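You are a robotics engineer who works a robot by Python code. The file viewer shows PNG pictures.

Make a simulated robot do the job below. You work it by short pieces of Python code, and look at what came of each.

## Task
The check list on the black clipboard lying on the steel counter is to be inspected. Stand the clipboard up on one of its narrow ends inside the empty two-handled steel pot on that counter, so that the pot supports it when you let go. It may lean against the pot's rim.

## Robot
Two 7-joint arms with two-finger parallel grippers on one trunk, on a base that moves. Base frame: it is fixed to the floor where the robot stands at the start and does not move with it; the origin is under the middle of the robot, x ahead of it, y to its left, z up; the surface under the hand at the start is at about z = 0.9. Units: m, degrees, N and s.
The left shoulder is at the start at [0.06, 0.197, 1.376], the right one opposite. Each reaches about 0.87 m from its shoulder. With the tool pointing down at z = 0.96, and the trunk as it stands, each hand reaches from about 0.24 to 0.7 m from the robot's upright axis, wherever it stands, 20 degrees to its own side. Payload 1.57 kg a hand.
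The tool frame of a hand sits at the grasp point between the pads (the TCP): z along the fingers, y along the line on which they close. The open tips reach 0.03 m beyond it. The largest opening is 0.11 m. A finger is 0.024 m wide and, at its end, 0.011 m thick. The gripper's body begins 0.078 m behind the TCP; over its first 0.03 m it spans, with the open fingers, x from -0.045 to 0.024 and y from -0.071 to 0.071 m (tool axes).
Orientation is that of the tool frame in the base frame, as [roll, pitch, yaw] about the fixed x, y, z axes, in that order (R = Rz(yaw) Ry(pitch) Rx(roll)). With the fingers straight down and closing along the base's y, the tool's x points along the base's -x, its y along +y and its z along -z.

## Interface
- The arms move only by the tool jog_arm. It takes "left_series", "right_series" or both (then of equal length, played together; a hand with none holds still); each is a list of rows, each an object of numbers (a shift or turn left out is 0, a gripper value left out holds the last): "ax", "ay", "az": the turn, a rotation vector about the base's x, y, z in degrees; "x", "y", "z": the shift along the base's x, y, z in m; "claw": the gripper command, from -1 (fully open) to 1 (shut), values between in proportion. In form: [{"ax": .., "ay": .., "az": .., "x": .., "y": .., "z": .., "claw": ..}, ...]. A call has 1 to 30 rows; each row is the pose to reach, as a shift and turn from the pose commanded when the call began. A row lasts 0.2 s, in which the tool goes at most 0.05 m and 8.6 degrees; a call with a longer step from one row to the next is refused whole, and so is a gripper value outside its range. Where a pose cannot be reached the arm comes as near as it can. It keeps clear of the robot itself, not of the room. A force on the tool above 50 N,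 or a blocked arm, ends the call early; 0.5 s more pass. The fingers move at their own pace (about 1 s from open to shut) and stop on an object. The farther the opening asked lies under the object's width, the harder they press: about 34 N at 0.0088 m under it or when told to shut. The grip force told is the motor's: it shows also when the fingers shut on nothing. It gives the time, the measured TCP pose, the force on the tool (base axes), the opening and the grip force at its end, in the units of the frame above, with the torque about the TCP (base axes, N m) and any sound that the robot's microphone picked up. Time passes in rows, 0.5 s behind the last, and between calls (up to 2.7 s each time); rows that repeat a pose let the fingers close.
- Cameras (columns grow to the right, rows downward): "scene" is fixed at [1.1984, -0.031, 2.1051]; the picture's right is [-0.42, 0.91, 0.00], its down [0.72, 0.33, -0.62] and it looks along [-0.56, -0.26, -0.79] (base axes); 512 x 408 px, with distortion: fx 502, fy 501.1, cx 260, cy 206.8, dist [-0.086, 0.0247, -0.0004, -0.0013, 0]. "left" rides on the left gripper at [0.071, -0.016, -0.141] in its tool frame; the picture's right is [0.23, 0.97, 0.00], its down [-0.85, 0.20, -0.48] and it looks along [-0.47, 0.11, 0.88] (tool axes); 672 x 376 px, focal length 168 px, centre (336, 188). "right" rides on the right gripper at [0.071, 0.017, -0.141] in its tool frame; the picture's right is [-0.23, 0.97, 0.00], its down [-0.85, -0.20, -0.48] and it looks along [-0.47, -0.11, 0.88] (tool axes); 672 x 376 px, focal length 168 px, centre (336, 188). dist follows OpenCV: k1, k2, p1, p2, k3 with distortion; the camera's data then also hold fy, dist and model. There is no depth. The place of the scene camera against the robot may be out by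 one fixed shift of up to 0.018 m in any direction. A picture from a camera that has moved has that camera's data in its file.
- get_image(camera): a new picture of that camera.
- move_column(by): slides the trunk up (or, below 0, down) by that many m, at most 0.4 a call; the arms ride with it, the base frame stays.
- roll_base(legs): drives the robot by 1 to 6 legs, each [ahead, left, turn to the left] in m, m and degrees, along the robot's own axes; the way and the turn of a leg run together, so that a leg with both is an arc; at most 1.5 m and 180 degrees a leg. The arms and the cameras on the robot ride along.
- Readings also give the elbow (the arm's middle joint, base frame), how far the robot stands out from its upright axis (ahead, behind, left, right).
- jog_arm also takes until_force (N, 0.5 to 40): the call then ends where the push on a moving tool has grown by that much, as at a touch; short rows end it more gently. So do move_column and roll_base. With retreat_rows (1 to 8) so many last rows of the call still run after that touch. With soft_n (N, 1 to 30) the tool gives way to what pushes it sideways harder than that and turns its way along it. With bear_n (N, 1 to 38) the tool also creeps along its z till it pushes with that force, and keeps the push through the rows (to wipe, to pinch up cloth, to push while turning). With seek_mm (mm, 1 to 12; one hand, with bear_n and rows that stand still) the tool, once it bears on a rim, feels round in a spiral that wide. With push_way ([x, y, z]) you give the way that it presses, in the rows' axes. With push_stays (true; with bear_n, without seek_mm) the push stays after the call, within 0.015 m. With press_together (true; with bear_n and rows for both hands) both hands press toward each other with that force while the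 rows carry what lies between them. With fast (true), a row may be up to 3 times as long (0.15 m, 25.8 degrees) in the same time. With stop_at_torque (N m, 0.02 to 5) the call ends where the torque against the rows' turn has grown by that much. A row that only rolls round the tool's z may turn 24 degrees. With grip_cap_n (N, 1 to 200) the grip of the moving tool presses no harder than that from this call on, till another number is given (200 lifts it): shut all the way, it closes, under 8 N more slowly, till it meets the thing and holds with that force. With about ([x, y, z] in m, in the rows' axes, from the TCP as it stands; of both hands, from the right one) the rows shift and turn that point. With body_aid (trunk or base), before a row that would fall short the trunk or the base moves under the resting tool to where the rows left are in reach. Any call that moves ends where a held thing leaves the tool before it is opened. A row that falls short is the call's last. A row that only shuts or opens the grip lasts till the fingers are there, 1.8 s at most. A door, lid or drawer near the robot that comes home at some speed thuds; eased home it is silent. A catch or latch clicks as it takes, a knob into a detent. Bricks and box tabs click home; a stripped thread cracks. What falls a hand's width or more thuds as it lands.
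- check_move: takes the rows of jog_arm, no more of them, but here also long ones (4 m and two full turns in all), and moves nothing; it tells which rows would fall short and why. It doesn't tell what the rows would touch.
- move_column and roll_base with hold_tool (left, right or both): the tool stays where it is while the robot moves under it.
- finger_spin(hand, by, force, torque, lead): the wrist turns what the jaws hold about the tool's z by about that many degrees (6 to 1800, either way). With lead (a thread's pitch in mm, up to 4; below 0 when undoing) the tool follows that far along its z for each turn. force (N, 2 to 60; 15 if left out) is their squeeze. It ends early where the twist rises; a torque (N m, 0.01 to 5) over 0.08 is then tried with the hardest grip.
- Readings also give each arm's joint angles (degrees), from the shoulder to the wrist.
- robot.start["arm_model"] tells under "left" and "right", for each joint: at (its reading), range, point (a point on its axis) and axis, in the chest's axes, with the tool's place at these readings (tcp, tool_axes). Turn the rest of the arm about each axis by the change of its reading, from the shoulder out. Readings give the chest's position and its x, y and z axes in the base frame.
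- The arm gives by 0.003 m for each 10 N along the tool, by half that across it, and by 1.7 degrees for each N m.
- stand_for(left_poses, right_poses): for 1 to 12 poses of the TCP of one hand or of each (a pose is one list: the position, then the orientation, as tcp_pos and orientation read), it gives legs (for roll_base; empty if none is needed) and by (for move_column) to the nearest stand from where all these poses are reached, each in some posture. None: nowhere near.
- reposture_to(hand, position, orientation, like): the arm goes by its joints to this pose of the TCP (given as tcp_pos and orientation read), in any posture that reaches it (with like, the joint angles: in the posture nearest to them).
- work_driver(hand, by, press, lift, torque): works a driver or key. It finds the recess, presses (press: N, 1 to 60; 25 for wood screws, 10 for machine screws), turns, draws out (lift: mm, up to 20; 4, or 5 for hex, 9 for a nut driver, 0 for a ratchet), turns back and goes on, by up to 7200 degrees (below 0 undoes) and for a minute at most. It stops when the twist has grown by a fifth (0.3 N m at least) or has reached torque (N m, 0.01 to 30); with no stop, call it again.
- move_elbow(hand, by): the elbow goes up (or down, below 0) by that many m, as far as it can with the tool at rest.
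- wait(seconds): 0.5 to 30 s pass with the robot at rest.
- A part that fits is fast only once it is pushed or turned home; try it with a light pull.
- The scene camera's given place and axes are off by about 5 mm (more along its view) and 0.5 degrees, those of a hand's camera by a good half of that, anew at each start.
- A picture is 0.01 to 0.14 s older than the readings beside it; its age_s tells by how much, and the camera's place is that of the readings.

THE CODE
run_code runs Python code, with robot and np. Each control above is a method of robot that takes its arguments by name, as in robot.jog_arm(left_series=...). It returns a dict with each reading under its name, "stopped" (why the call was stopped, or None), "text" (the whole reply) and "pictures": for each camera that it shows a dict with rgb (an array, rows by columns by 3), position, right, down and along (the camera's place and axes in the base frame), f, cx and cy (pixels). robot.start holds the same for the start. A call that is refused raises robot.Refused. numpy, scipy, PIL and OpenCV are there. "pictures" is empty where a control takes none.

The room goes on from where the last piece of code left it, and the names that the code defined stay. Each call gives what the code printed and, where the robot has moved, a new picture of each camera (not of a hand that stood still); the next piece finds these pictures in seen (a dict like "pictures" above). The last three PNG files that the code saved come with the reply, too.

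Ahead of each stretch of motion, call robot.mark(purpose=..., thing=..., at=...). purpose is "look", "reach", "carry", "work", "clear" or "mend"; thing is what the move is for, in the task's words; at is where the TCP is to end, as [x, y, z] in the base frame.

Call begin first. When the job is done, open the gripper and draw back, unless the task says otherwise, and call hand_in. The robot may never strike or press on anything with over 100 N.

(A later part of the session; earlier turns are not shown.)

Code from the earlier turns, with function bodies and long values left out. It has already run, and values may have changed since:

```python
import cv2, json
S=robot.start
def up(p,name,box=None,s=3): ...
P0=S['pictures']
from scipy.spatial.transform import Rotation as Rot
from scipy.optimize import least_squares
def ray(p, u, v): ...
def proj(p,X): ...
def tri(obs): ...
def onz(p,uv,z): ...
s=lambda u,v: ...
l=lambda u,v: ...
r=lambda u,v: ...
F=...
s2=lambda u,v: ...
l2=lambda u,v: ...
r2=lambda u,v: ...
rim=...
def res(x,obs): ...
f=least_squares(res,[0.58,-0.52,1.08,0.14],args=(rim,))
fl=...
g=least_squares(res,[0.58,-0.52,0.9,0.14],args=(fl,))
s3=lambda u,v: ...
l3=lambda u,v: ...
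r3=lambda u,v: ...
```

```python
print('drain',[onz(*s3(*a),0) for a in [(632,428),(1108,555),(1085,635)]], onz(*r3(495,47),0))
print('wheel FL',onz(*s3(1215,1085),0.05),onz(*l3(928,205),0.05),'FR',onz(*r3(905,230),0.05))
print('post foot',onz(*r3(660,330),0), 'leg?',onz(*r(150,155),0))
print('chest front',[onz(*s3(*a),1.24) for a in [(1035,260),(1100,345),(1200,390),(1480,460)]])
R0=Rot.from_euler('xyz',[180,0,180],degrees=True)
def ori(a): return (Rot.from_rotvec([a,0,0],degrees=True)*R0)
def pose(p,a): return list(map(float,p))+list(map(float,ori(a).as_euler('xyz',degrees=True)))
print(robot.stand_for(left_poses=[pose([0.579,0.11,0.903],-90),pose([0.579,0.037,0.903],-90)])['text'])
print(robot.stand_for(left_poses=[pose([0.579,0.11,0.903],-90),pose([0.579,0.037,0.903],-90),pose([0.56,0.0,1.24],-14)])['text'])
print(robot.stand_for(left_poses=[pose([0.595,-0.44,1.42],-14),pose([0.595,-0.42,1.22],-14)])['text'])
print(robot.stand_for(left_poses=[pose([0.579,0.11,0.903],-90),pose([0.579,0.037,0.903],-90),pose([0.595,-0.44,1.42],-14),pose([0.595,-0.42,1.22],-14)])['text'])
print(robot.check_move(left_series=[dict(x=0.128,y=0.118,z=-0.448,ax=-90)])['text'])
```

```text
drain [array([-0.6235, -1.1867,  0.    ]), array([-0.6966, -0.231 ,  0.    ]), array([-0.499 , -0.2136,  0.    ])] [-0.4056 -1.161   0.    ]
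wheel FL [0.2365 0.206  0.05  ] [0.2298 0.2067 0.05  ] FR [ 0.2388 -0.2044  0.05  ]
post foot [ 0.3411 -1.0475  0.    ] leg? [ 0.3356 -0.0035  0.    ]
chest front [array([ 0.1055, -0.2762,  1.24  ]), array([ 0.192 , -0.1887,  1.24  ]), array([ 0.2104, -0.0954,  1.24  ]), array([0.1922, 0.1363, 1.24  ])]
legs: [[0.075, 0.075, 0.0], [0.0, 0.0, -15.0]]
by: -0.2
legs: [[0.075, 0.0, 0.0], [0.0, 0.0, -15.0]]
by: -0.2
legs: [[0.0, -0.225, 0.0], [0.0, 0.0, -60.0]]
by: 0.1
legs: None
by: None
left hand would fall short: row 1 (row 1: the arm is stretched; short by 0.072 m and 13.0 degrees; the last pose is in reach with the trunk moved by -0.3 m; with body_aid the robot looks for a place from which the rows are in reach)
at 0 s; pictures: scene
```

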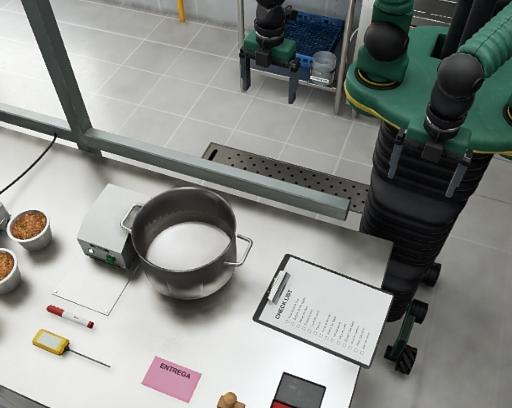

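```python
M=S['arm_model']['left']
q0=np.array(M['at']); lim=np.array(M['range']); PT=np.array(M['point']); AX=np.array(M['axis']); AX/=np.linalg.norm(AX,axis=1)[:,None]
def fk(q):
    R=np.eye(3);t=np.zeros(3);pts=[]
    for i in range(7):
        pts.append(R@PT[i]+t)
        Ri=Rot.from_rotvec(AX[i]*np.radians(q[i]-q0[i])).as_matrix()
        t=R@(PT[i]-Ri@PT[i])+t;R=R@Ri
    return R@np.array(M['tcp'])+t,R@np.array(M['tool_axes']).T,np.array(pts)
def ik(p,R,chest,qi):
    def e(q):
        a,b,_=fk(q)
        return np.r_[(a+chest-p)*1000,(Rot.from_matrix(b)*R.inv()).as_rotvec(degrees=True)*3,(q-qi)*0.02]
    f=least_squares(e,np.clip(qi,lim[:,0]+1.1,lim[:,1]-1.1),bounds=(lim[:,0]+1,lim[:,1]-1))
    return f.x,np.linalg.norm(f.fun[:3]),np.linalg.norm(f.fun[3:6])/3
C0=np.array(S['chest position'])
np.set_printoptions(precision=3,suppress=True,linewidth=160)
for dz in (-0.2,-0.25,-0.3):
    ch=C0+[0,0,dz];q=q0.copy();a=np.array(S['left_tcp_pos'])+[0,0,dz];b=np.array([0.579,0.10,0.903])
    for t in np.linspace(0,1,15):
        q,e1,e2=ik(a+(b-a)*t,ori(-90*t),ch,q)
    print(dz,'pre',q.round(),round(e1,1),round(e2,1),fk(q)[2][3]+ch)
    for p,an in [([0.579,0.037,0.903],-90),([0.579,0.03,1.0],-75),([0.57,0.02,1.1],-55),([0.56,0.01,1.2],-35),([0.55,0.0,1.25],-14)]:
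        q,e1,e2=ik(np.array(p),ori(an),ch,q);print('   ',p,an,q.round(),round(e1,1),round(e2,1),fk(q)[2][3]+ch)
for by in (-0.35,-0.4,-0.45):
  for dz in (0,0.05,0.1):
    ch=C0+[0.02,by,dz];q=q0.copy()
    for p,an in [([0.595,-0.44,1.41],-14),([0.595,-0.42,1.22],-14)]:
        q,e1,e2=ik(np.array(p),ori(an),ch,q);print(by,dz,p,an,q.round(),round(e1,1),round(e2,1))
```

```text
-0.2 pre [ 23.  97.  19.  43.  58.  93. -46.] 0.0 0.0 [0.344 0.308 1.104]
    [0.579, 0.037, 0.903] -90 [ 19.  94.  22.  50.  61.  86. -50.] 0.0 0.0 [0.354 0.286 1.119]
    [0.579, 0.03, 1.0] -75 [ 19.  66.  19.  75.  60.  73. -45.] 0.0 0.0 [0.345 0.284 1.268]
    [0.57, 0.02, 1.1] -55 [ 11.  43.  13.  82.  51.  68. -26.] 0.0 0.0 [0.292 0.235 1.38 ]
    [0.56, 0.01, 1.2] -35 [-2. 32.  6. 69. 33. 77. -0.] 0.0 0.0 [0.252 0.188 1.421]
    [0.55, 0.0, 1.25] -14 [-17.  35.  -2.  47.  14.  94.  17.] 0.0 0.0 [0.26  0.139 1.407]
-0.25 pre [ 25.  86.  18.  55.  61.  92. -48.] 0.0 0.0 [0.348 0.317 1.111]
    [0.579, 0.037, 0.903] -90 [ 20.  84.  20.  61.  64.  85. -50.] 0.0 0.0 [0.357 0.293 1.121]
    [0.579, 0.03, 1.0] -75 [ 18.  59.  18.  78.  62.  76. -42.] 0.0 0.0 [0.333 0.277 1.253]
    [0.57, 0.02, 1.1] -55 [ 10.  38.  12.  79.  51.  73. -21.] 0.0 0.0 [0.278 0.229 1.346]
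    [0.56, 0.01, 1.2] -35 [-3. 32.  5. 60. 32. 85.  5.] 0.0 0.0 [0.252 0.185 1.37 ]
    [0.55, 0.0, 1.25] -14 [-17.  47.  -5.  15.  19. 113.  22.] 0.3 0.1 [0.302 0.129 1.309]
-0.3 pre [ 25.  78.  17.  63.  64.  92. -47.] 0.0 0.0 [0.346 0.318 1.108]
    [0.579, 0.037, 0.903] -90 [ 20.  76.  19.  68.  67.  85. -50.] 0.0 0.0 [0.354 0.293 1.118]
    [0.579, 0.03, 1.0] -75 [ 17.  53.  16.  79.  64.  78. -38.] 0.0 0.0 [0.319 0.269 1.234]
    [0.57, 0.02, 1.1] -55 [  9.  35.  10.  74.  51.  78. -15.] 0.0 0.0 [0.266 0.223 1.307]
    [0.56, 0.01, 1.2] -35 [-4. 34.  3. 46. 33. 95. 11.] 0.0 0.0 [0.263 0.181 1.311]
    [0.55, 0.0, 1.25] -14 [-16.  44.  -7.  13.  22. 114.  23.] 12.5 5.1 [0.291 0.134 1.275]
-0.35 0 [0.595, -0.44, 1.41] -14 [-23.  57.   5.  14.   9. 102.  28.] 0.6 0.3
-0.35 0 [0.595, -0.42, 1.22] -14 [-19.  50.   5.  65.  10.  61.  18.] 0.0 0.0
-0.35 0.05 [0.595, -0.44, 1.41] -14 [-23.  48.   4.  41.  10.  85.  25.] 0.0 0.0
-0.35 0.05 [0.595, -0.42, 1.22] -14 [-19.  54.   5.  67.  11.  55.  16.] 0.0 0.0
-0.35 0.1 [0.595, -0.44, 1.41] -14 [-22.  47.   4.  52.  10.  75.  23.] 0.0 0.0
-0.35 0.1 [0.595, -0.42, 1.22] -14 [-19.  59.   5.  67.  11.  50.  15.] 0.0 0.0
-0.4 0 [0.595, -0.44, 1.41] -14 [-18.  45.   3.  38.  11.  92.  21.] 0.0 0.0
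-0.4 0 [0.595, -0.42, 1.22] -14 [-15.  46.   4.  71.  12.  59.  12.] 0.0 0.0
-0.4 0.05 [0.595, -0.44, 1.41] -14 [-18.  42.   3.  52.  11.  82.  19.] 0.0 0.0
-0.4 0.05 [0.595, -0.42, 1.22] -14 [-15.  50.   4.  73.  13.  53.  10.] 0.0 0.0
-0.4 0.1 [0.595, -0.44, 1.41] -14 [-18.  43.   3.  60.  12.  73.  17.] 0.0 0.0
-0.4 0.1 [0.595, -0.42, 1.22] -14 [-14.  55.   5.  73.  13.  48.   9.] 0.0 0.0
-0.45 0 [0.595, -0.44, 1.41] -14 [-13.  39.   2.  47.  12.  90.  15.] 0.0 0.0
-0.45 0 [0.595, -0.42, 1.22] -14 [-10.  44.   3.  76.  13.  59.   5.] 0.0 0.0
-0.45 0.05 [0.595, -0.44, 1.41] -14 [-13.  38.   2.  59.  12.  80.  13.] 0.0 0.0
-0.45 0.05 [0.595, -0.42, 1.22] -14 [-10.  48.   3.  78.  14.  52.   4.] 0.0 0.0
-0.45 0.1 [0.595, -0.44, 1.41] -14 [-13.  39.   2.  66.  13.  72.  11.] 0.0 0.0
-0.45 0.1 [0.595, -0.42, 1.22] -14 [-9. 53.  4. 78. 14. 47.  2.] 0.0 0.0
at 0 s; pictures: none, as the robot has not moved
```

```python
cur={'p':np.array(S['left_tcp_pos']),'R':Rot.from_euler('xyz',S['left_orientation'],degrees=True)}
def sync(o): cur['p']=np.array(o['left_tcp_pos']);cur['R']=Rot.from_euler('xyz',o['left_orientation'],degrees=True)
def rows_of(path):
    out=[]
    for p,R,c in path:
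        d=np.array(p)-cur['p'];w=(R*cur['R'].inv()).as_rotvec(degrees=True)
        row=dict(x=d[0],y=d[1],z=d[2],ax=w[0],ay=w[1],az=w[2])
        if c is not None: row['claw']=c
        out.append({k:float(v) for k,v in row.items()})
    return out
def show(o):
    print({k:o[k] for k in o if k.startswith('left') or k in('stopped','clock','robot x, y, heading','chest position','right_tcp_pos')})
    for ln in o['text'].split('\n'):
        if 'sound' in ln or 'short' in ln or 'heard' in ln: print(ln)
ease=lambda t:t*t*(3-2*t)
G=np.array([0.579,0.095,0.903])
robot.mark(purpose='reach',thing='black clipboard',at=G.tolist())
o=robot.move_column(by=-0.22);show(o);sync(o)
a=cur['p'].copy();c1=a+[0.05,0.10,-0.05];c2=G+[0,0.07,0.02]
path=[]
for t in ease(np.linspace(0,1,19)[1:]):
    p=(1-t)**3*a+3*(1-t)**2*t*c1+3*(1-t)*t*t*c2+t**3*G
    path.append((p,ori(-90*t),-1+1.27*min(1,t*1.5)))
rows=rows_of(path)
ck=robot.check_move(left_series=rows);print(ck['text'])
if o['stopped'] is None and 'would fall short' not in ck['text']:
    o=robot.jog_arm(left_series=rows);show(o)
```

```text
{'stopped': None, 'clock': 3.2, 'left_tcp_pos': [0.4501, -0.008, 1.1319], 'left_orientation': [179.9, 0.0, -179.9], 'left_force': [-0.6, 0.2, -0.1], 'left_moment': [-0.04, 0.03, 0.01], 'left_width': 0.1102, 'left_grip_force': 0.0, 'left_joint angles': [-29.3, 18.9, -2.0, 89.3, 0.7, 71.9, 27.2], 'left_elbow': [0.177, 0.1333, 1.4365], 'right_tcp_pos': [0.2963, -0.4164, 1.1084], 'robot x, y, heading': [0.0007, 0.0016, -0.3], 'chest position': [0.0013, -0.0011, 1.1547]}
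every row is in reach
{'stopped': None, 'clock': 7.8, 'left_tcp_pos': [0.5771, 0.0954, 0.9039], 'left_orientation': [-90.0, 0.1, 179.9], 'left_force': [-0.2, -0.8, -0.1], 'left_moment': [0.04, 0.02, 0.01], 'left_width': 0.0404, 'left_grip_force': 0.1, 'left_joint angles': [24.1, 91.7, 19.2, 49.9, 59.0, 91.5, -48.0], 'left_elbow': [0.35, 0.314, 1.1123], 'right_tcp_pos': [0.2964, -0.4162, 1.1089], "left joints allow a turn about the tool's z of": [130.0, -220.0], 'robot x, y, heading': [0.0007, 0.0016, -0.3], 'chest position': [0.0036, -0.0003, 1.1545]}
at 8 s; pictures: scene, right, left
```

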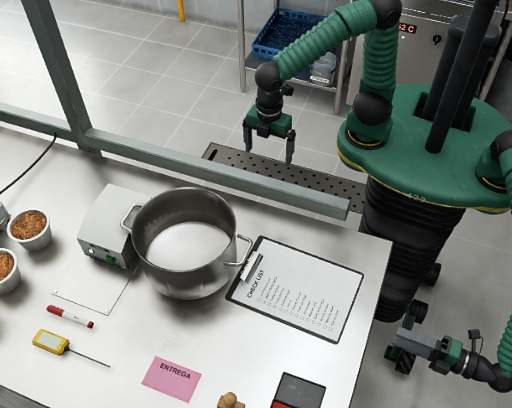

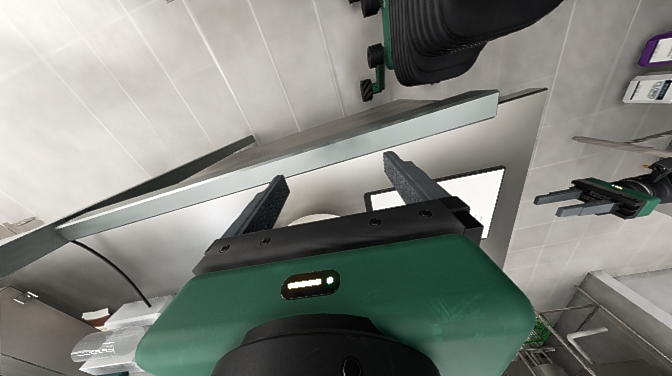

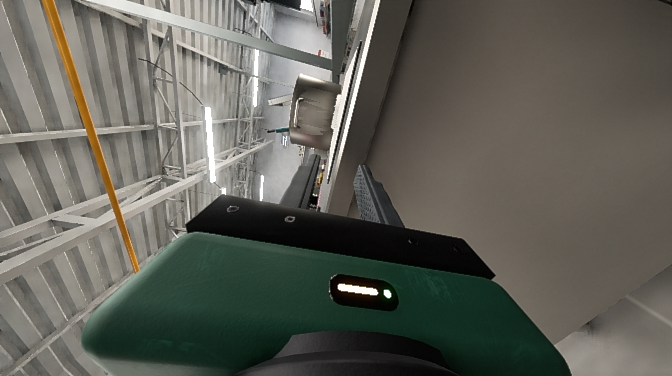

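```python
print(o['text'])
for p,R,c in path[8:]:
    w=0.11*(1-c)/2
    print(p, p+R.apply([0,w/2+0.011,0.03]))
P1=dict(seen)
P1b=robot.get_image(camera='scene')['pictures']['scene']
print('diff',np.abs(P1b['rgb'].astype(float)-P1['scene']['rgb'])[220:360,210:400].max())
up(P1b,'s.png',box=(200,210,460,408),s=6); up(P1['left'],'l.png',box=(260,20,440,230),s=6); up(P1['right'],'r.png',box=(340,80,672,270),s=5)
```

```text
clock: 7.8
left_tcp_pos: [0.5771, 0.0954, 0.9039]
left_orientation: [-90.0, 0.1, 179.9]
left_force: [-0.2, -0.8, -0.1]
left_moment: [0.04, 0.02, 0.01]
left_width: 0.0404
left_grip_force: 0.1
left_joint angles: [24.1, 91.7, 19.2, 49.9, 59.0, 91.5, -48.0]
left_elbow: [0.35, 0.314, 1.1123]
right_tcp_pos: [0.2964, -0.4162, 1.1089]
right_orientation: [179.9, -0.2, 180.0]
right_force: [0.4, -0.8, 0.8]
right_moment: [0.01, -0.01, 0.02]
right_width: 0.1099
right_grip_force: 0.0
right_joint angles: [3.1, -1.1, -39.4, 118.8, -0.7, 62.0, -42.2]
right_elbow: [0.0751, -0.2207, 1.4661]
left joints allow a turn about the tool's z of: [130.0, -220.0]
trunk travel left (down, up): [-0.651, 0.339]
robot x, y, heading: [0.0007, 0.0016, -0.3]
stands out: [0.631, 0.289, 0.394, 0.487]
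chest position: [0.0036, -0.0003, 1.1545]
chest axes: [[1.0, 0.0, -0.0021], [0.0, 1.0, 0.0001], [0.0021, -0.0001, 1.0]]
[0.533 0.107 1.006] [0.533 0.114 0.957]
[0.546 0.116 0.983] [0.546 0.114 0.936]
[0.556 0.122 0.961] [0.556 0.111 0.919]
[0.565 0.123 0.942] [0.565 0.107 0.902]
[0.571 0.12  0.927] [0.571 0.101 0.889]
[0.575 0.115 0.917] [0.575 0.092 0.88 ]
[0.578 0.108 0.91 ] [0.578 0.082 0.875]
[0.579 0.102 0.906] [0.579 0.073 0.873]
[0.579 0.097 0.904] [0.579 0.067 0.872]
[0.579 0.095 0.903] [0.579 0.065 0.872]
diff 5.0
at 8 s; pictures: s.png, l.png, r.png
```

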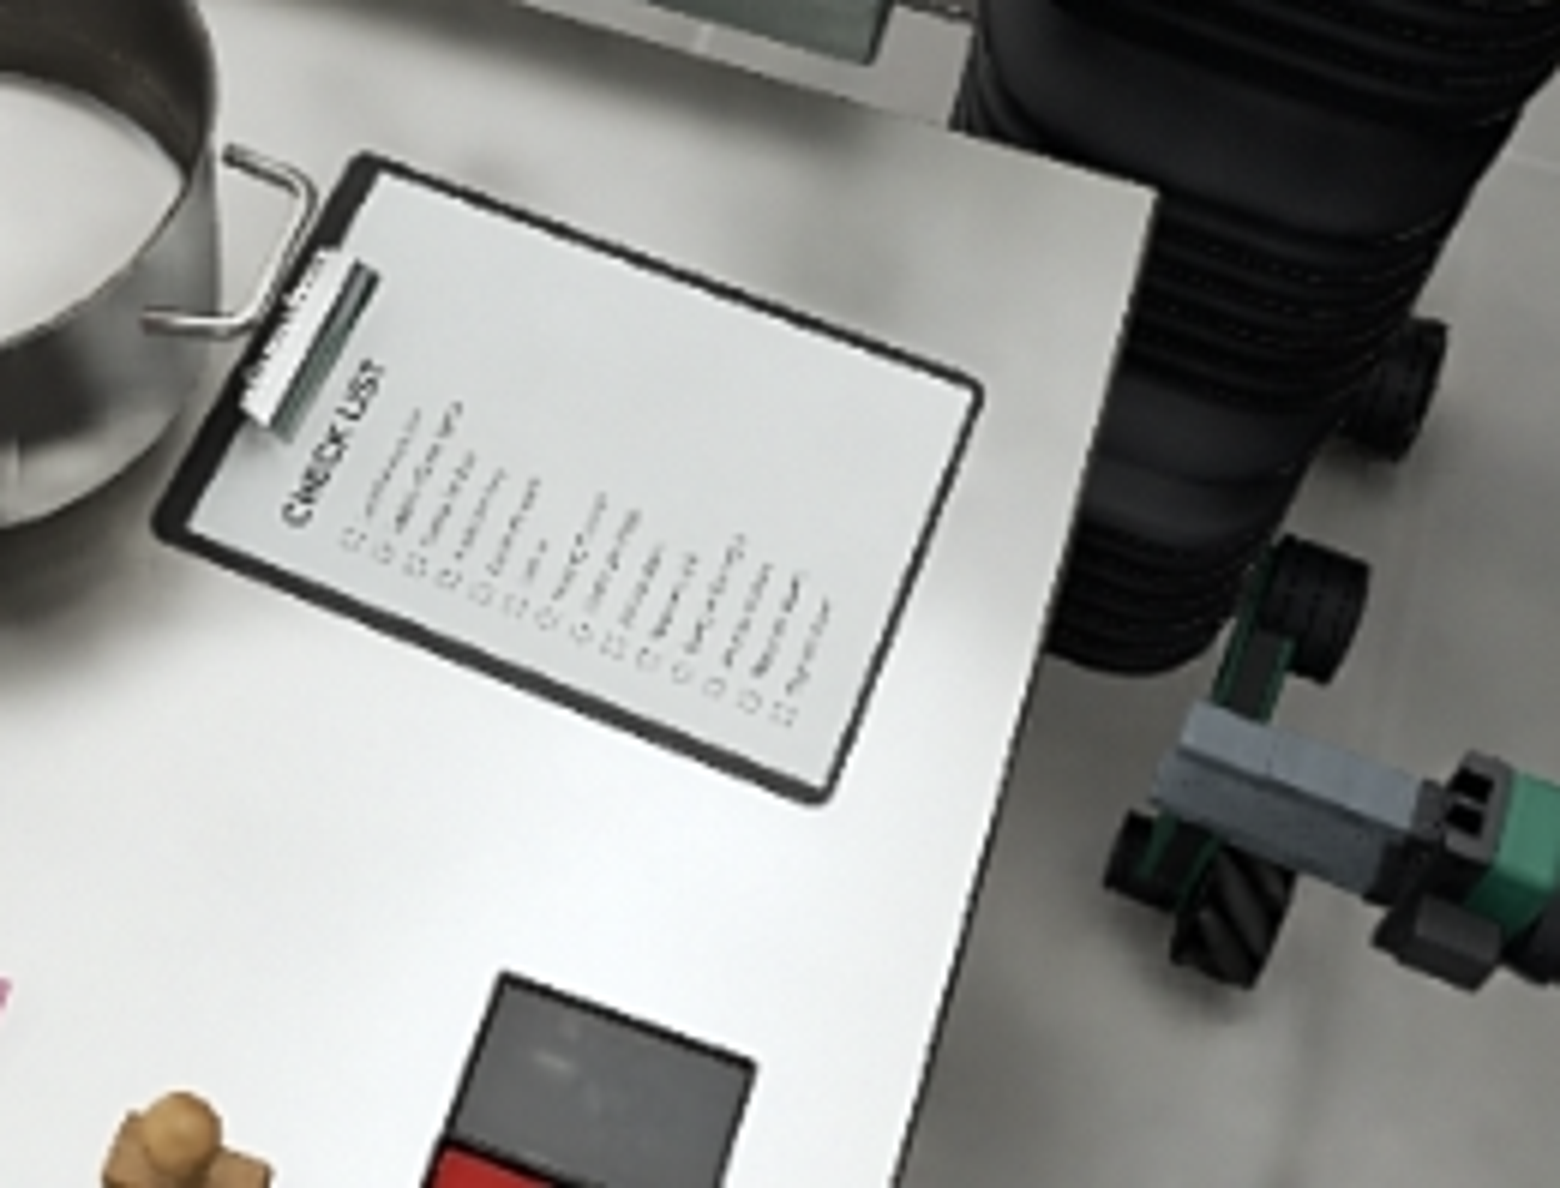

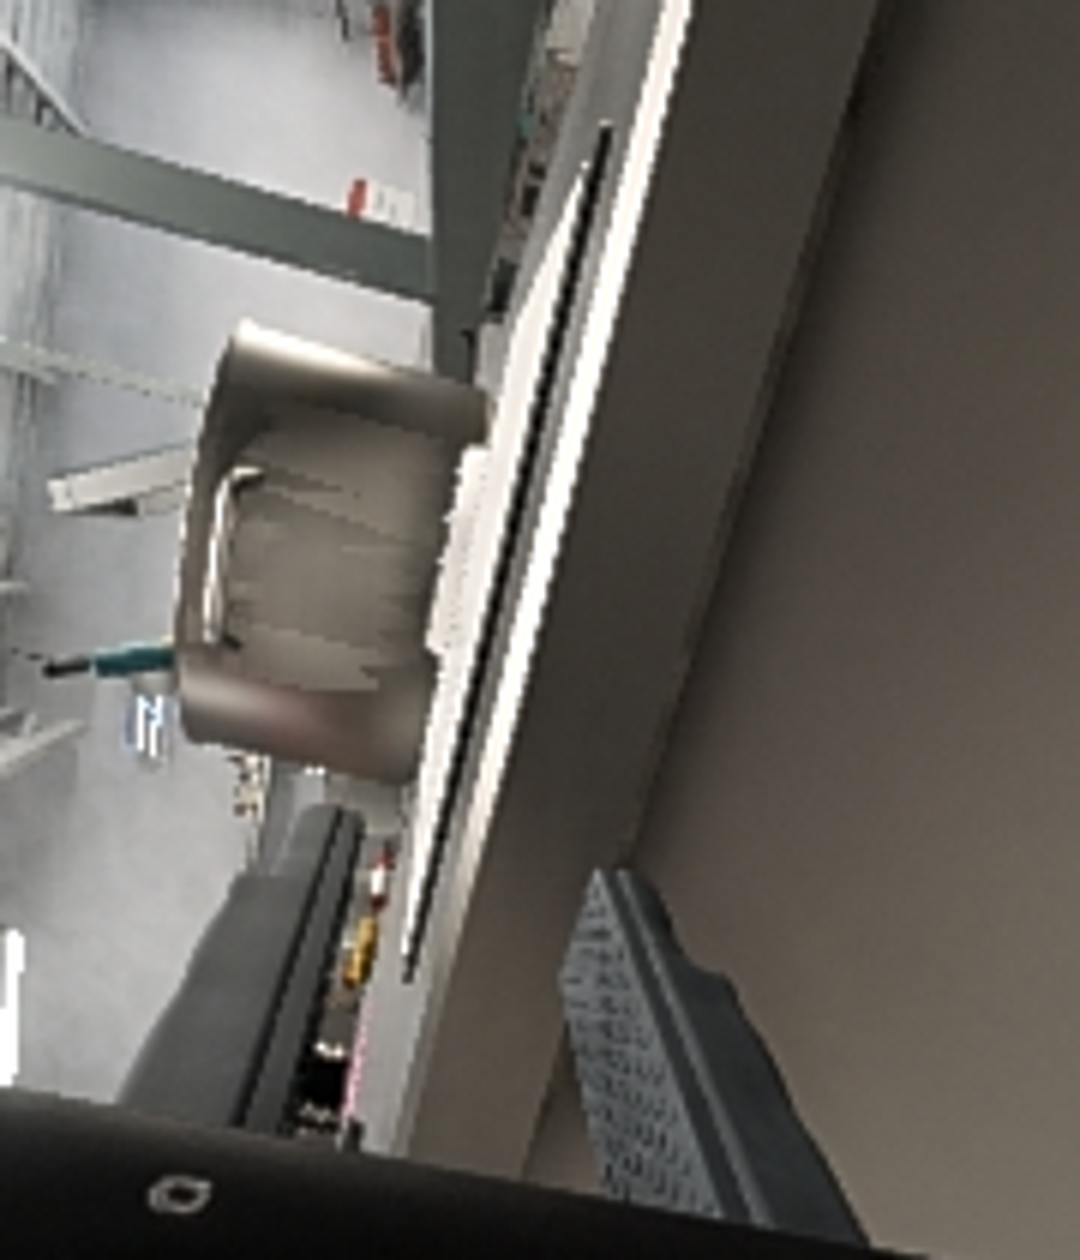

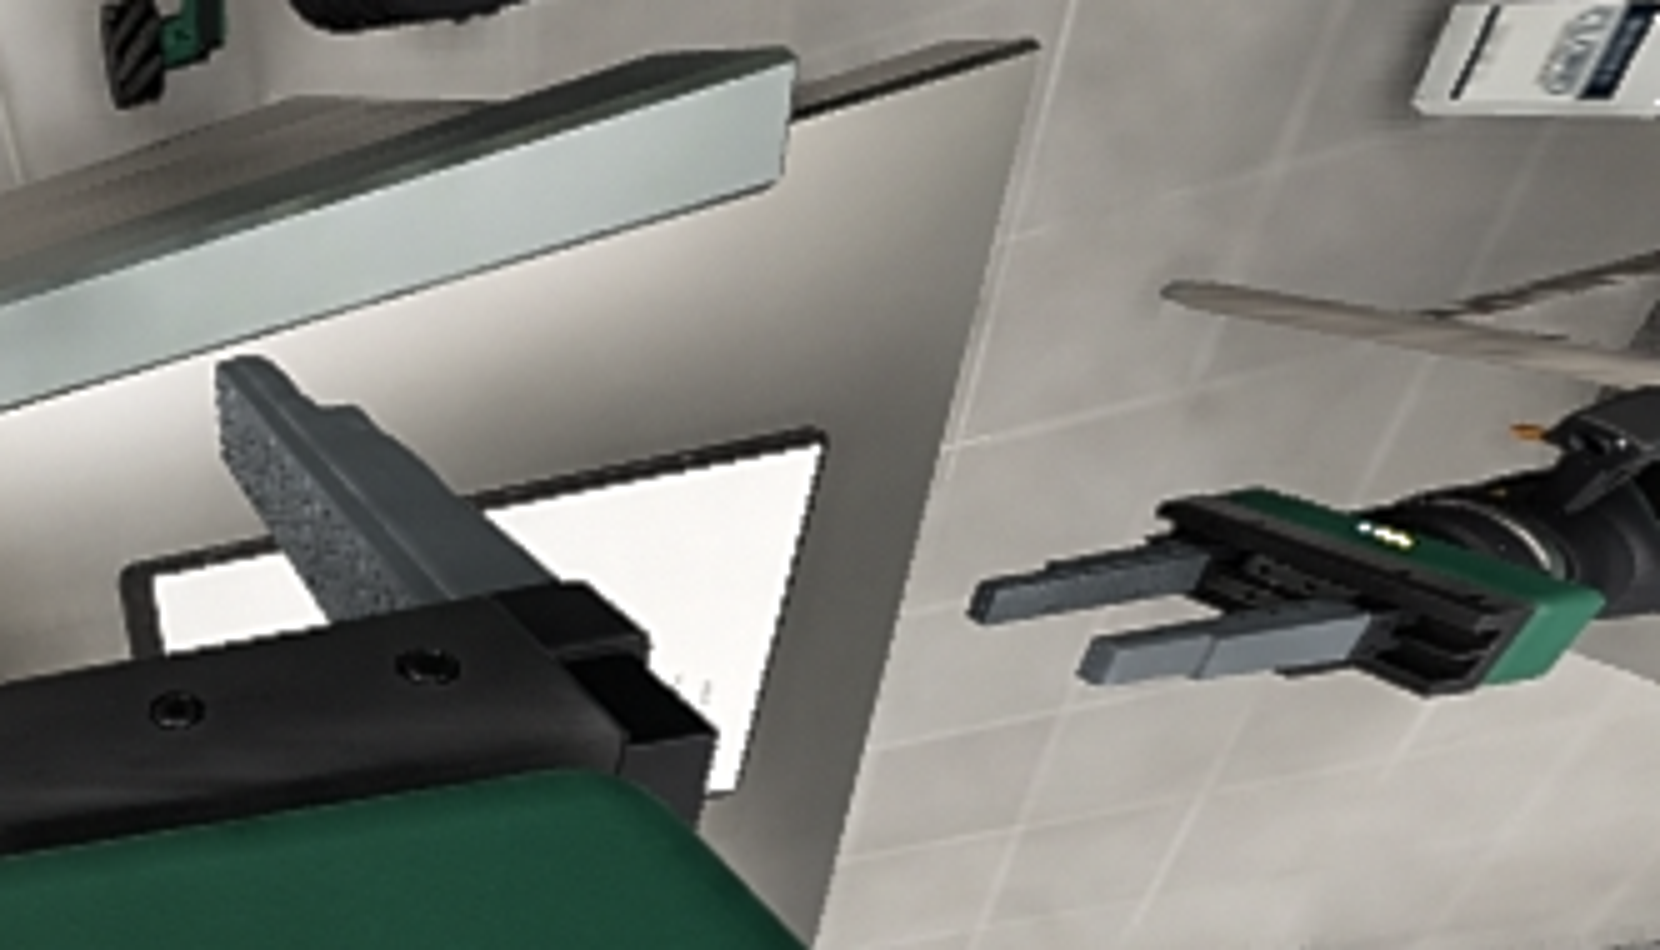

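```python
np.set_printoptions(precision=4,suppress=True,linewidth=160)
s4=lambda u,v:(P1b,(200+u/6,210+v/6)); l4=lambda u,v:(P1['left'],(260+u/6,20+v/6)); r4=lambda u,v:(P1['right'],(340+u/5,80+v/5))
for c in [(358,147),(990,383),(826,810),(147,533)]: print('board',onz(*s4(*c),0.903))
for c in [(383,171),(973,394),(818,788),(186,527)]: print('paper',onz(*s4(*c),0.905))
print(tri([s4(973,394),r4(822,443)]),tri([s4(818,788),r4(733,789)]),tri([s4(383,171),r4(153,574)]))
print('NL',tri([s4(986,386),r4(828,432),l4(607,125)]),'FL',tri([s4(824,804),r4(737,795),l4(407,982)]))
print('edge scene',[onz(*s4(*c),0.9) for c in [(1158,190),(1040,660),(893,1185)]])
print('edge right',[onz(*r4(*c),0.9) for c in [(1038,48),(925,505),(815,945)]])
print('upper finger tip',tri([s4(1188,722),r4(1095,665)]), onz(*s4(1188,722),0.9039+0.031), onz(*r4(1095,665),0.935))
def ony(p,uv,y0,k=0):
    o_,d=ray(p,*uv);t=(y0+k*(o_[0]-0.579)-o_[1])/(d[1]-k*d[0]);return o_+t*d
print('counter top edge',[ony(*l4(*c),0.003,0.07) for c in [(692,10),(560,580),(490,840)]])
print('counter low edge',[ony(*l4(*c),0.003,0.07) for c in [(880,10),(720,560),(640,820)]])
print('board edge',[ony(*l4(*c),-0.058) for c in [(605,135),(510,560),(430,890)]])
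print('clip',[ony(*l4(*c),-0.35) for c in [(465,450),(428,645),(448,515)]])
print('pot top',[ony(*l4(*c),-0.39) for c in [(185,520)]])
```

```text
board [ 0.4343 -0.3816  0.903 ]
board [ 0.4343 -0.0606  0.903 ]
board [ 0.6624 -0.0607  0.903 ]
board [ 0.6641 -0.3795  0.903 ]
paper [ 0.4435 -0.3642  0.905 ]
paper [ 0.4445 -0.066   0.905 ]
paper [ 0.6554 -0.067   0.905 ]
paper [ 0.6551 -0.3645  0.905 ]
(array([ 0.4448, -0.0671,  0.9037]), [0.0015, 0.0015]) (array([ 0.6562, -0.068 ,  0.9053]), [0.0011, 0.0011]) (array([ 0.4439, -0.3648,  0.9054]), [0.0007, 0.0007])
NL (array([ 0.4375, -0.0633,  0.9014]), [0.0021, 0.0046, 0.0031]) FL (array([ 0.6619, -0.0634,  0.9021]), [0.0022, 0.0027, 0.0023])
edge scene [array([ 0.2946, -0.0182,  0.9   ]), array([0.5575, 0.0017, 0.9   ]), array([0.7979, 0.0159, 0.9   ])]
edge right [array([ 0.3007, -0.0257,  0.9   ]), array([ 0.4919, -0.0111,  0.9   ]), array([0.8208, 0.0132, 0.9   ])]
upper finger tip (array([0.5786, 0.0636, 0.9301]), [0.004, 0.004]) [0.578  0.0662 0.9349] [0.5739 0.0515 0.935 ]
counter top edge [array([ 0.4297, -0.0074,  0.8934]), array([ 0.5259, -0.0007,  0.8913]), array([0.5854, 0.0035, 0.8923])]
counter low edge [array([ 0.4219, -0.008 ,  0.8603]), array([ 0.5142, -0.0015,  0.8584]), array([0.5727, 0.0026, 0.8582])]
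board edge [array([ 0.4377, -0.058 ,  0.9004]), array([ 0.5281, -0.058 ,  0.8992]), array([ 0.6256, -0.058 ,  0.8998])]
clip [array([ 0.5024, -0.35  ,  0.9153]), array([ 0.5991, -0.35  ,  0.9135]), array([ 0.5334, -0.35  ,  0.9171])]
pot top [array([ 0.5709, -0.39  ,  1.0603])]
at 8 s; pictures: none, as the robot has not moved
```

```python
sync(o)
def bez(a,c1,c2,b,t): return (1-t)**3*np.array(a)+3*(1-t)**2*t*np.array(c1)+3*(1-t)*t*t*np.array(c2)+t**3*np.array(b)
T=np.array([0.551,-0.175,0.956])
path=[(bez(cur['p'],[0.575,0.095,1.01],[0.551,-0.16,1.02],T,t),ori(-90+45*ease(min(1,t*1.25))),None) for t in ease(np.linspace(0,1,15)[1:])]
ok=True
for p,R,c in path:
    pts=p+R.apply([[0,0.032,0.03],[0,0.085,-0.078],[0,0.085,-0.14]])
    ok&=all(q[1]>0.025 or q[2]>0.91 for q in pts)
rows=rows_of(path);ck=robot.check_move(left_series=rows);print(ok,ck['text'])
st=[np.degrees((path[i+1][1]*path[i][1].inv()).magnitude()) for i in range(len(path)-1)];print(max(st),max(np.linalg.norm(path[i+1][0]-path[i][0]) for i in range(len(path)-1)))
if max(st)>8.5:
    path=[(bez(cur['p'],[0.575,0.095,1.01],[0.551,-0.16,1.02],T,t),ori(-90+45*ease(min(1,t*1.25))),None) for t in ease(np.linspace(0,1,17)[1:])];rows=rows_of(path)
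if ok and 'would fall short' not in ck['text']:
    robot.mark(purpose='reach',thing='black clipboard',at=[0.551,-0.175,0.945])
    o=robot.jog_arm(left_series=rows);show(o)
    if o['stopped'] is None:
        o=robot.jog_arm(left_series=[dict(z=-0.004*i) for i in range(1,6)],until_force=4);show(o)
```

```text
True every row is in reach
8.802853125082013 0.04202453827433422
{'stopped': None, 'clock': 11.9, 'left_tcp_pos': [0.5531, -0.1728, 0.9586], 'left_orientation': [-134.8, -0.1, 180.0], 'left_force': [0.3, -0.2, -0.1], 'left_moment': [-0.02, -0.03, -0.02], 'left_width': 0.0404, 'left_grip_force': 0.0, 'left_joint angles': [-14.6, 54.9, 11.9, 77.1, 51.1, 43.3, -16.7], 'left_elbow': [0.3258, 0.1219, 1.3061], 'right_tcp_pos': [0.2973, -0.4176, 1.1076], "left joints allow a turn about the tool's z of": [220.0, -160.0], 'robot x, y, heading': [0.0007, 0.0016, -0.3], 'chest position': [0.0019, -0.0019, 1.1543]}
{'stopped': "stopped in row 5 (left hand): the force on the tool changed by as much as was asked; the commanded pose now lies on the row's line, as far along as the tool got", 'clock': 13.3, 'left_tcp_pos': [0.5517, -0.1741, 0.9472], 'left_orientation': [-134.8, -0.1, 180.0], 'left_force': [1.2, -0.1, 1.4], 'left_moment': [0.01, -0.03, 0.01], 'left_width': 0.0403, 'left_grip_force': 0.1, 'left_joint angles': [-14.4, 56.0, 12.3, 77.0, 51.3, 42.6, -17.6], 'left_elbow': [0.3273, 0.1239, 1.301], 'right_tcp_pos': [0.2974, -0.4177, 1.1075], "left joints allow a turn about the tool's z of": [220.0, -180.0], 'robot x, y, heading': [0.0006, 0.0016, -0.3], 'chest position': [0.0027, -0.0018, 1.1533]}
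at 13 s; pictures: scene, left
```

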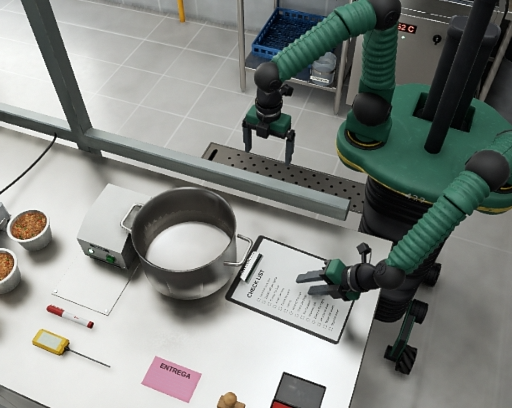

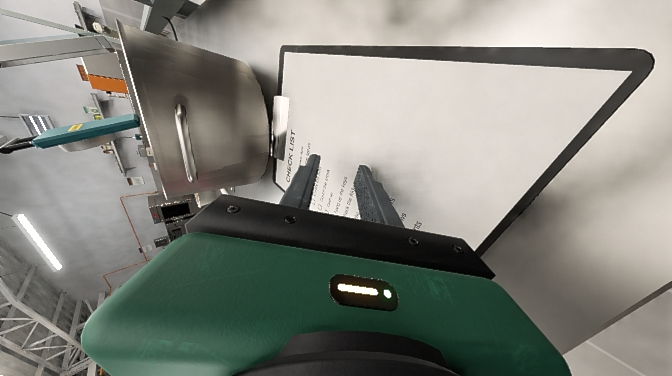

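```python
P2=dict(seen);sync(o)
robot.mark(purpose='work',thing='black clipboard',at=(cur['p']+[0,0.113,0]).tolist())
rows=[dict(y=0.0)]*3+[dict(y=float(0.113*t)) for t in ease(np.linspace(0,1,13)[1:])]
o=robot.jog_arm(left_series=rows,bear_n=10,push_way=[0,0,-1]);print(o['text'])
```

```text
clock: 16.8
left_tcp_pos: [0.5527, -0.0623, 0.9473]
left_orientation: [-134.4, 0.1, 180.0]
left_force: [-1.0, -4.3, 9.6]
left_moment: [-0.15, 0.01, 0.0]
left_width: 0.039
left_grip_force: 0.1
left_joint angles: [-0.6, 51.8, 13.4, 86.7, 50.8, 47.2, -29.1]
left_elbow: [0.3244, 0.1849, 1.323]
right_tcp_pos: [0.2966, -0.4182, 1.1095]
right_orientation: [179.9, -0.2, 180.0]
right_force: [1.1, -0.4, -0.3]
right_moment: [-0.01, 0.02, 0.05]
right_width: 0.1099
right_grip_force: 0.1
right_joint angles: [3.1, -1.1, -39.4, 118.6, -0.8, 62.3, -42.1]
right_elbow: [0.0795, -0.2201, 1.463]
left joints allow a turn about the tool's z of: [210.0, -210.0]
trunk travel left (down, up): [-0.651, 0.339]
robot x, y, heading: [0.0007, 0.0016, -0.3]
stands out: [0.606, 0.29, 0.265, 0.488]
chest position: [0.0019, -0.0011, 1.1549]
chest axes: [[1.0, 0.0, -0.0007], [0.0, 1.0, 0.0016], [0.0007, -0.0016, 1.0]]
at 17 s; pictures: scene, left
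```

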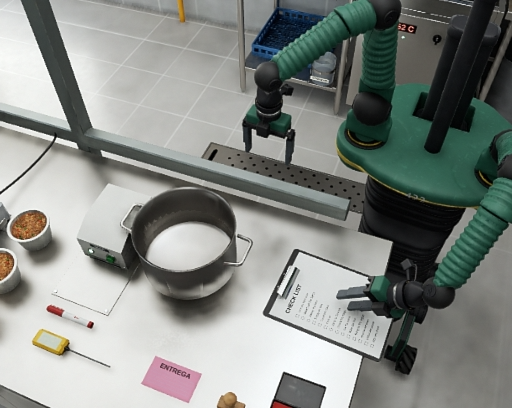

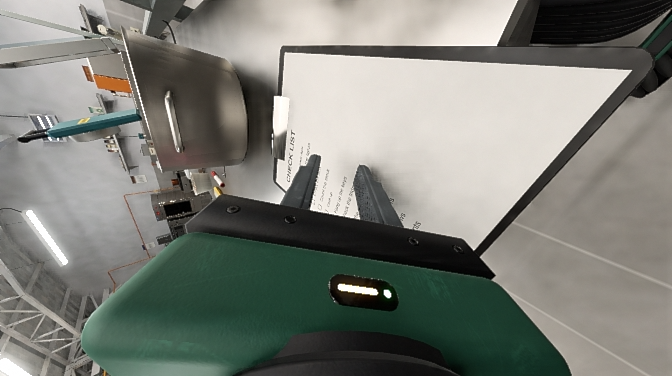

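```python
P3=dict(seen)
up(P3['scene'],'s.png',box=(240,220,440,400),s=7)
L=P3['left']
for n,c in [('paper NL',(631,71)),('paper NR',(285,53)),('end edge',(640,85)),('end edge',(560,170)),('end edge',(485,250)),('side edge',(600,47)),('side edge',(300,45.5)),('counter',(499,45)),('counter',(518,2))]:
    print(n,onz(L,c,0.903 if n!='counter' else 0.899))
up(L,'l.png',box=(400,0,672,280),s=5)
```

```text
paper NL [0.4413 0.0495 0.903 ]
paper NR [ 0.4434 -0.2539  0.903 ]
end edge [0.4461 0.055  0.903 ]
end edge [0.488  0.0549 0.903 ]
end edge [0.554  0.0548 0.903 ]
side edge [0.4328 0.0352 0.903 ]
side edge [ 0.4344 -0.2171  0.903 ]
counter [ 0.4311 -0.0051  0.899 ]
counter [ 0.4115 -0.0071  0.899 ]
at 17 s; pictures: s.png, l.png
```

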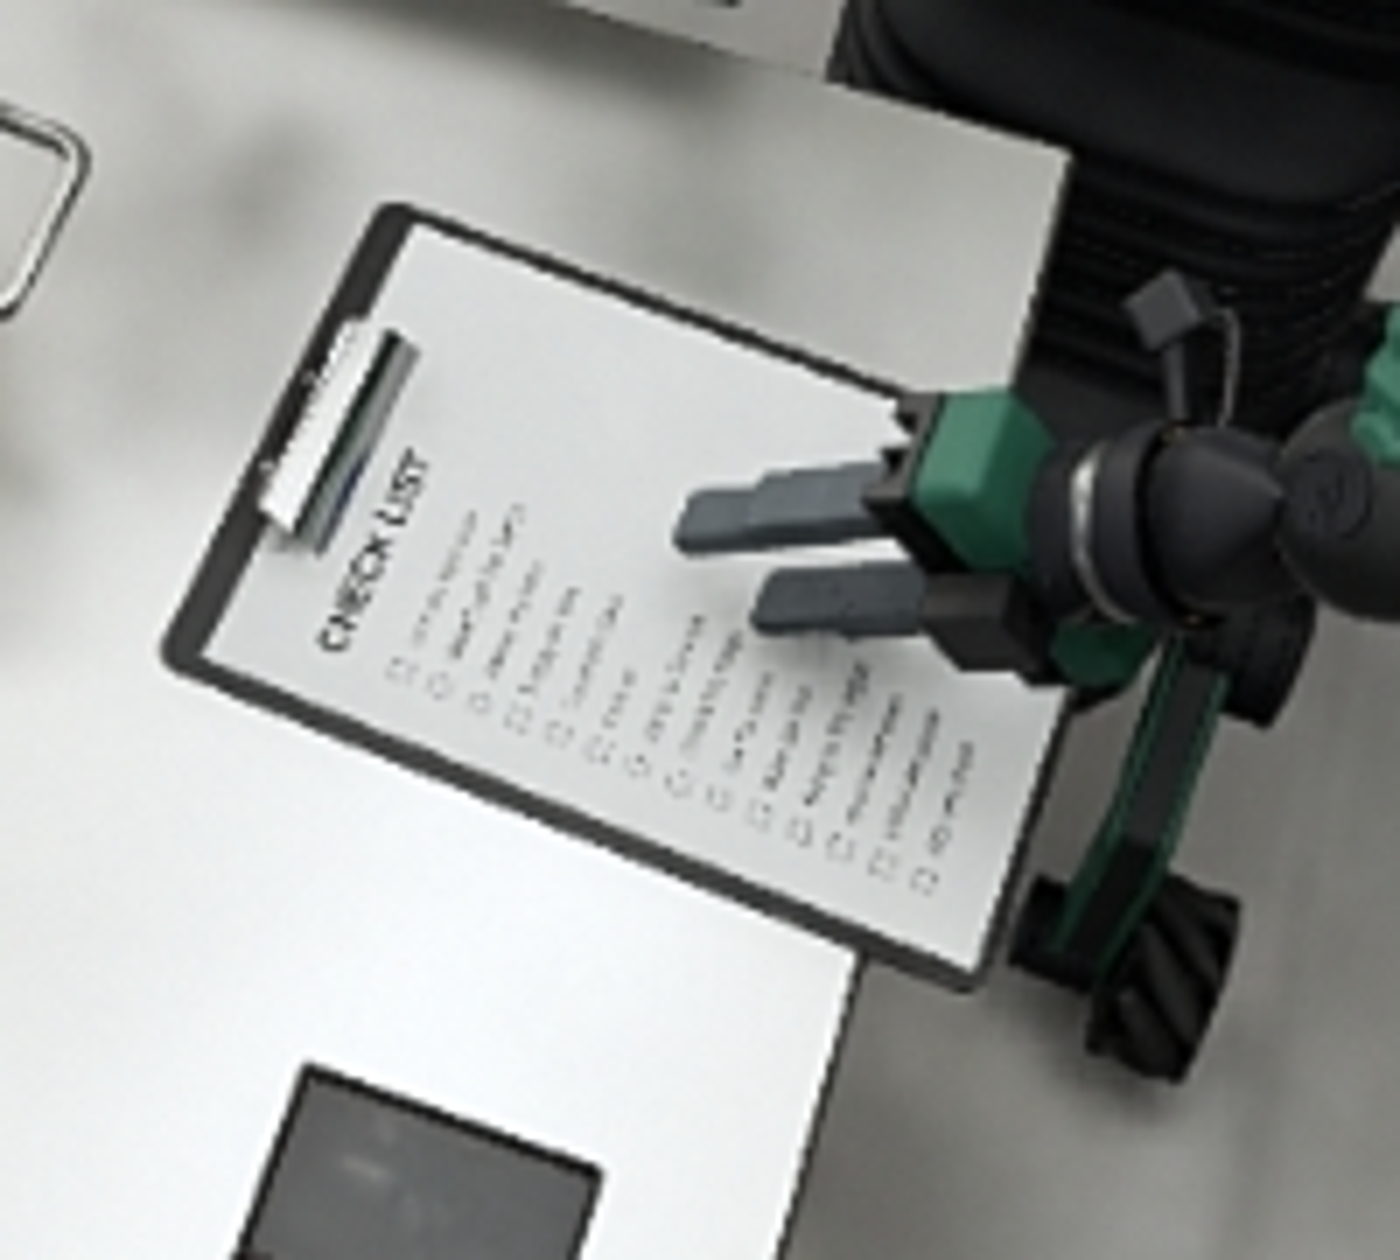

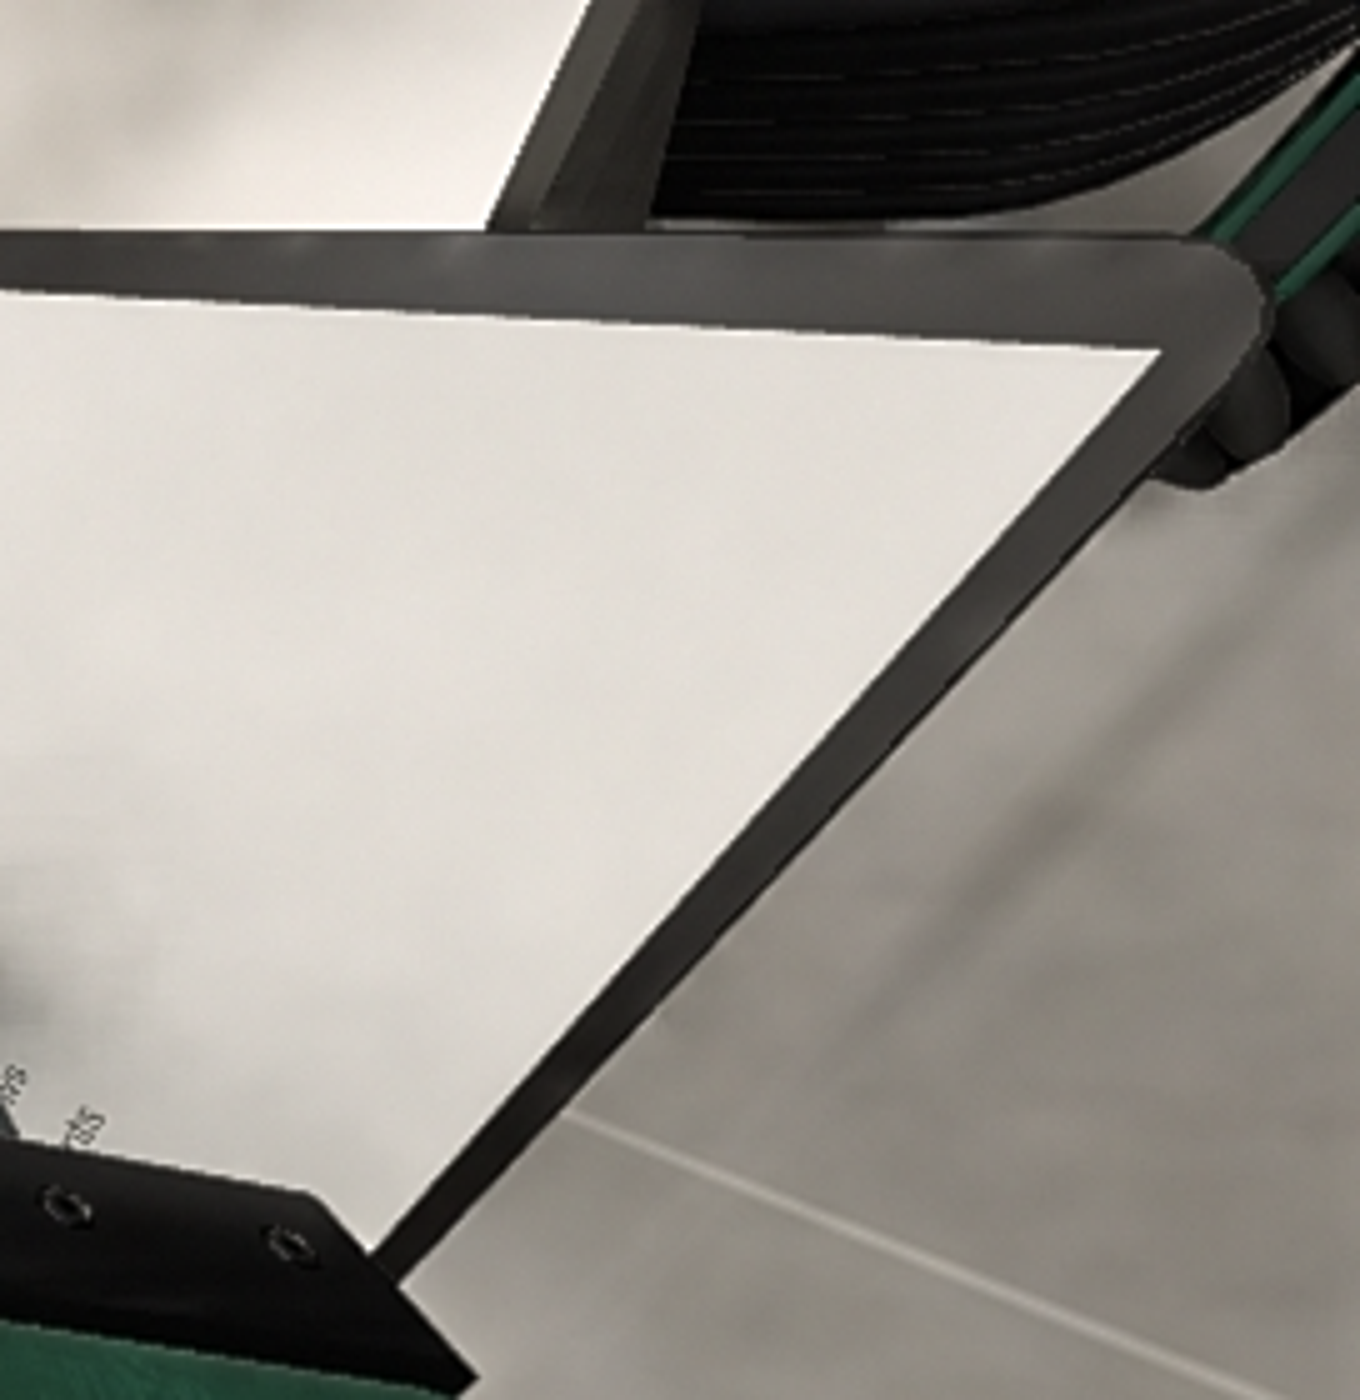

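```python
sync(o);cur['R']=ori(-45.2)
G=np.array([0.550,0.102,0.902])
path=[(bez(cur['p'],cur['p']+[0,0.0,0.07],[0.55,0.15,0.97],G,t),ori(-45-45*ease(t)),None) for t in ease(np.linspace(0,1,16)[1:])]
ok=True
for p,R,c in path:
    pts=p+R.apply([[0,0.032,0.03],[0,0.02,0.03],[0,0.085,-0.078]])
    good=all(q[1]>0.068 or q[2]>0.905 for q in pts);ok&=good
    print(pts[0][1:],pts[2][1:],good)
rows=rows_of(path);ck=robot.check_move(left_series=rows);print(ok,ck['text'])
if ok and 'would fall short' not in ck['text']:
    robot.mark(purpose='reach',thing='black clipboard',at=G.tolist())
    o=robot.jog_arm(left_series=rows);show(o)
```

```text
[-0.0608  0.9061] [0.0531 0.9449] True
[-0.0597  0.9128] [0.0544 0.9511] True
[-0.0556  0.9216] [0.0592 0.9578] True
[-0.0466  0.93  ] [0.0695 0.9615] True
[-0.0321  0.9361] [0.0859 0.9598] True
[-0.0123  0.9388] [0.1073 0.9515] True
[0.0106 0.9375] [0.1309 0.9369] True
[0.0339 0.9324] [0.1533 0.9177] True
[0.0544 0.924 ] [0.1714 0.8963] True
[0.0695 0.9134] [0.1835 0.8749] True
[0.0779 0.9015] [0.1891 0.8555] True
[0.0798 0.8897] [0.1891 0.8393] True
[0.0774 0.8796] [0.1857 0.8272] True
[0.0737 0.8726] [0.1817 0.8196] True
[0.072 0.87 ] [0.18  0.817] True
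True every row is in reach
{'stopped': None, 'clock': 20.7, 'left_tcp_pos': [0.5522, 0.1037, 0.8965], 'left_orientation': [-90.2, -0.1, -179.8], 'left_force': [-0.7, -0.1, 0.5], 'left_moment': [-0.01, -0.02, -0.01], 'left_width': 0.0403, 'left_grip_force': 0.0, 'left_joint angles': [29.0, 88.8, 21.9, 60.4, 54.7, 87.7, -52.9], 'left_elbow': [0.3418, 0.3363, 1.129], 'right_tcp_pos': [0.2975, -0.4153, 1.1092], "left joints allow a turn about the tool's z of": [160.0, -230.0], 'robot x, y, heading': [0.0007, 0.0016, -0.3], 'chest position': [0.0022, -0.001, 1.1543]}
at 21 s; pictures: scene, left
```

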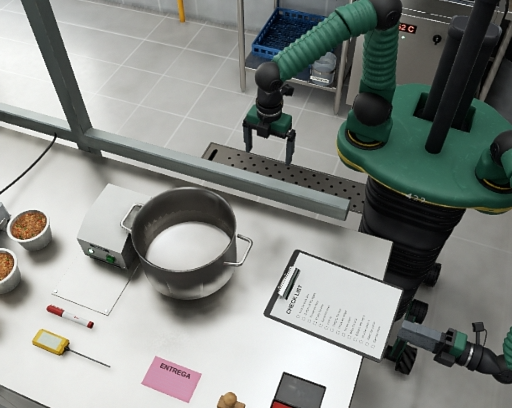

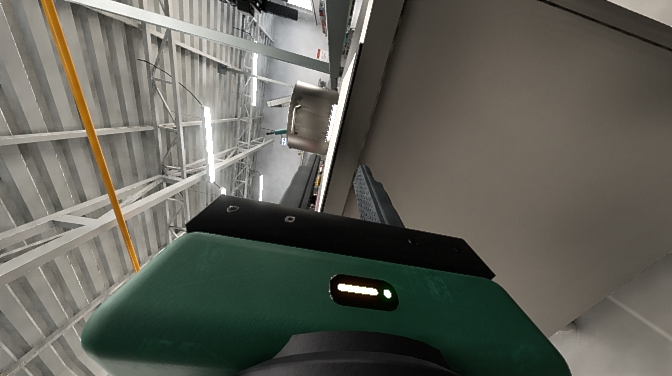

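```python
P4=dict(seen);L=P4['left']
up(L,'l.png',box=(290,30,400,220),s=7); up(P4['scene'],'s.png',box=(250,230,470,400),s=7)
g_=L['rgb'].astype(float).mean(2)
for v in (60,100,140,170,200):
    u=int(round(360-(v-45)*0.245));print(v,u-5,g_[v,u-5:u+8].round())
    print([ (k,ony(L,(k+0.5,v+0.5),0.053)[[0,2]]) for k in (u-2,u,u+2)])
```

```text
60 351 [153. 254. 255. 122. 105.  39.   1.   8.  41.  48.  47.  46.  48.]
[(354, array([0.4491, 0.9037])), (356, array([0.4487, 0.9019])), (358, array([0.4483, 0.9001]))]
100 342 [248. 252. 255. 100.  93.  27.   0.  16.  43.  41.  40.  42.  44.]
[(345, array([0.4823, 0.9035])), (347, array([0.4819, 0.9015])), (349, array([0.4814, 0.8996]))]
140 332 [248. 248. 253. 255. 108.  54.  12.   2.  28.  33.  35.  33.  36.]
[(335, array([0.5233, 0.9044])), (337, array([0.5228, 0.9022])), (339, array([0.5223, 0.9   ]))]
170 324 [250. 242. 222. 252. 255. 104.  30.   7.  28.  63.  59.  60.  59.]
[(327, array([0.5609, 0.9057])), (329, array([0.5603, 0.9033])), (331, array([0.5598, 0.901 ]))]
200 317 [169. 143. 187. 254. 255. 124.  50.   6.  21.  74.  70.  71.  72.]
[(320, array([0.6058, 0.9061])), (322, array([0.6052, 0.9035])), (324, array([0.6046, 0.9008]))]
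at 21 s; pictures: l.png, s.png
```

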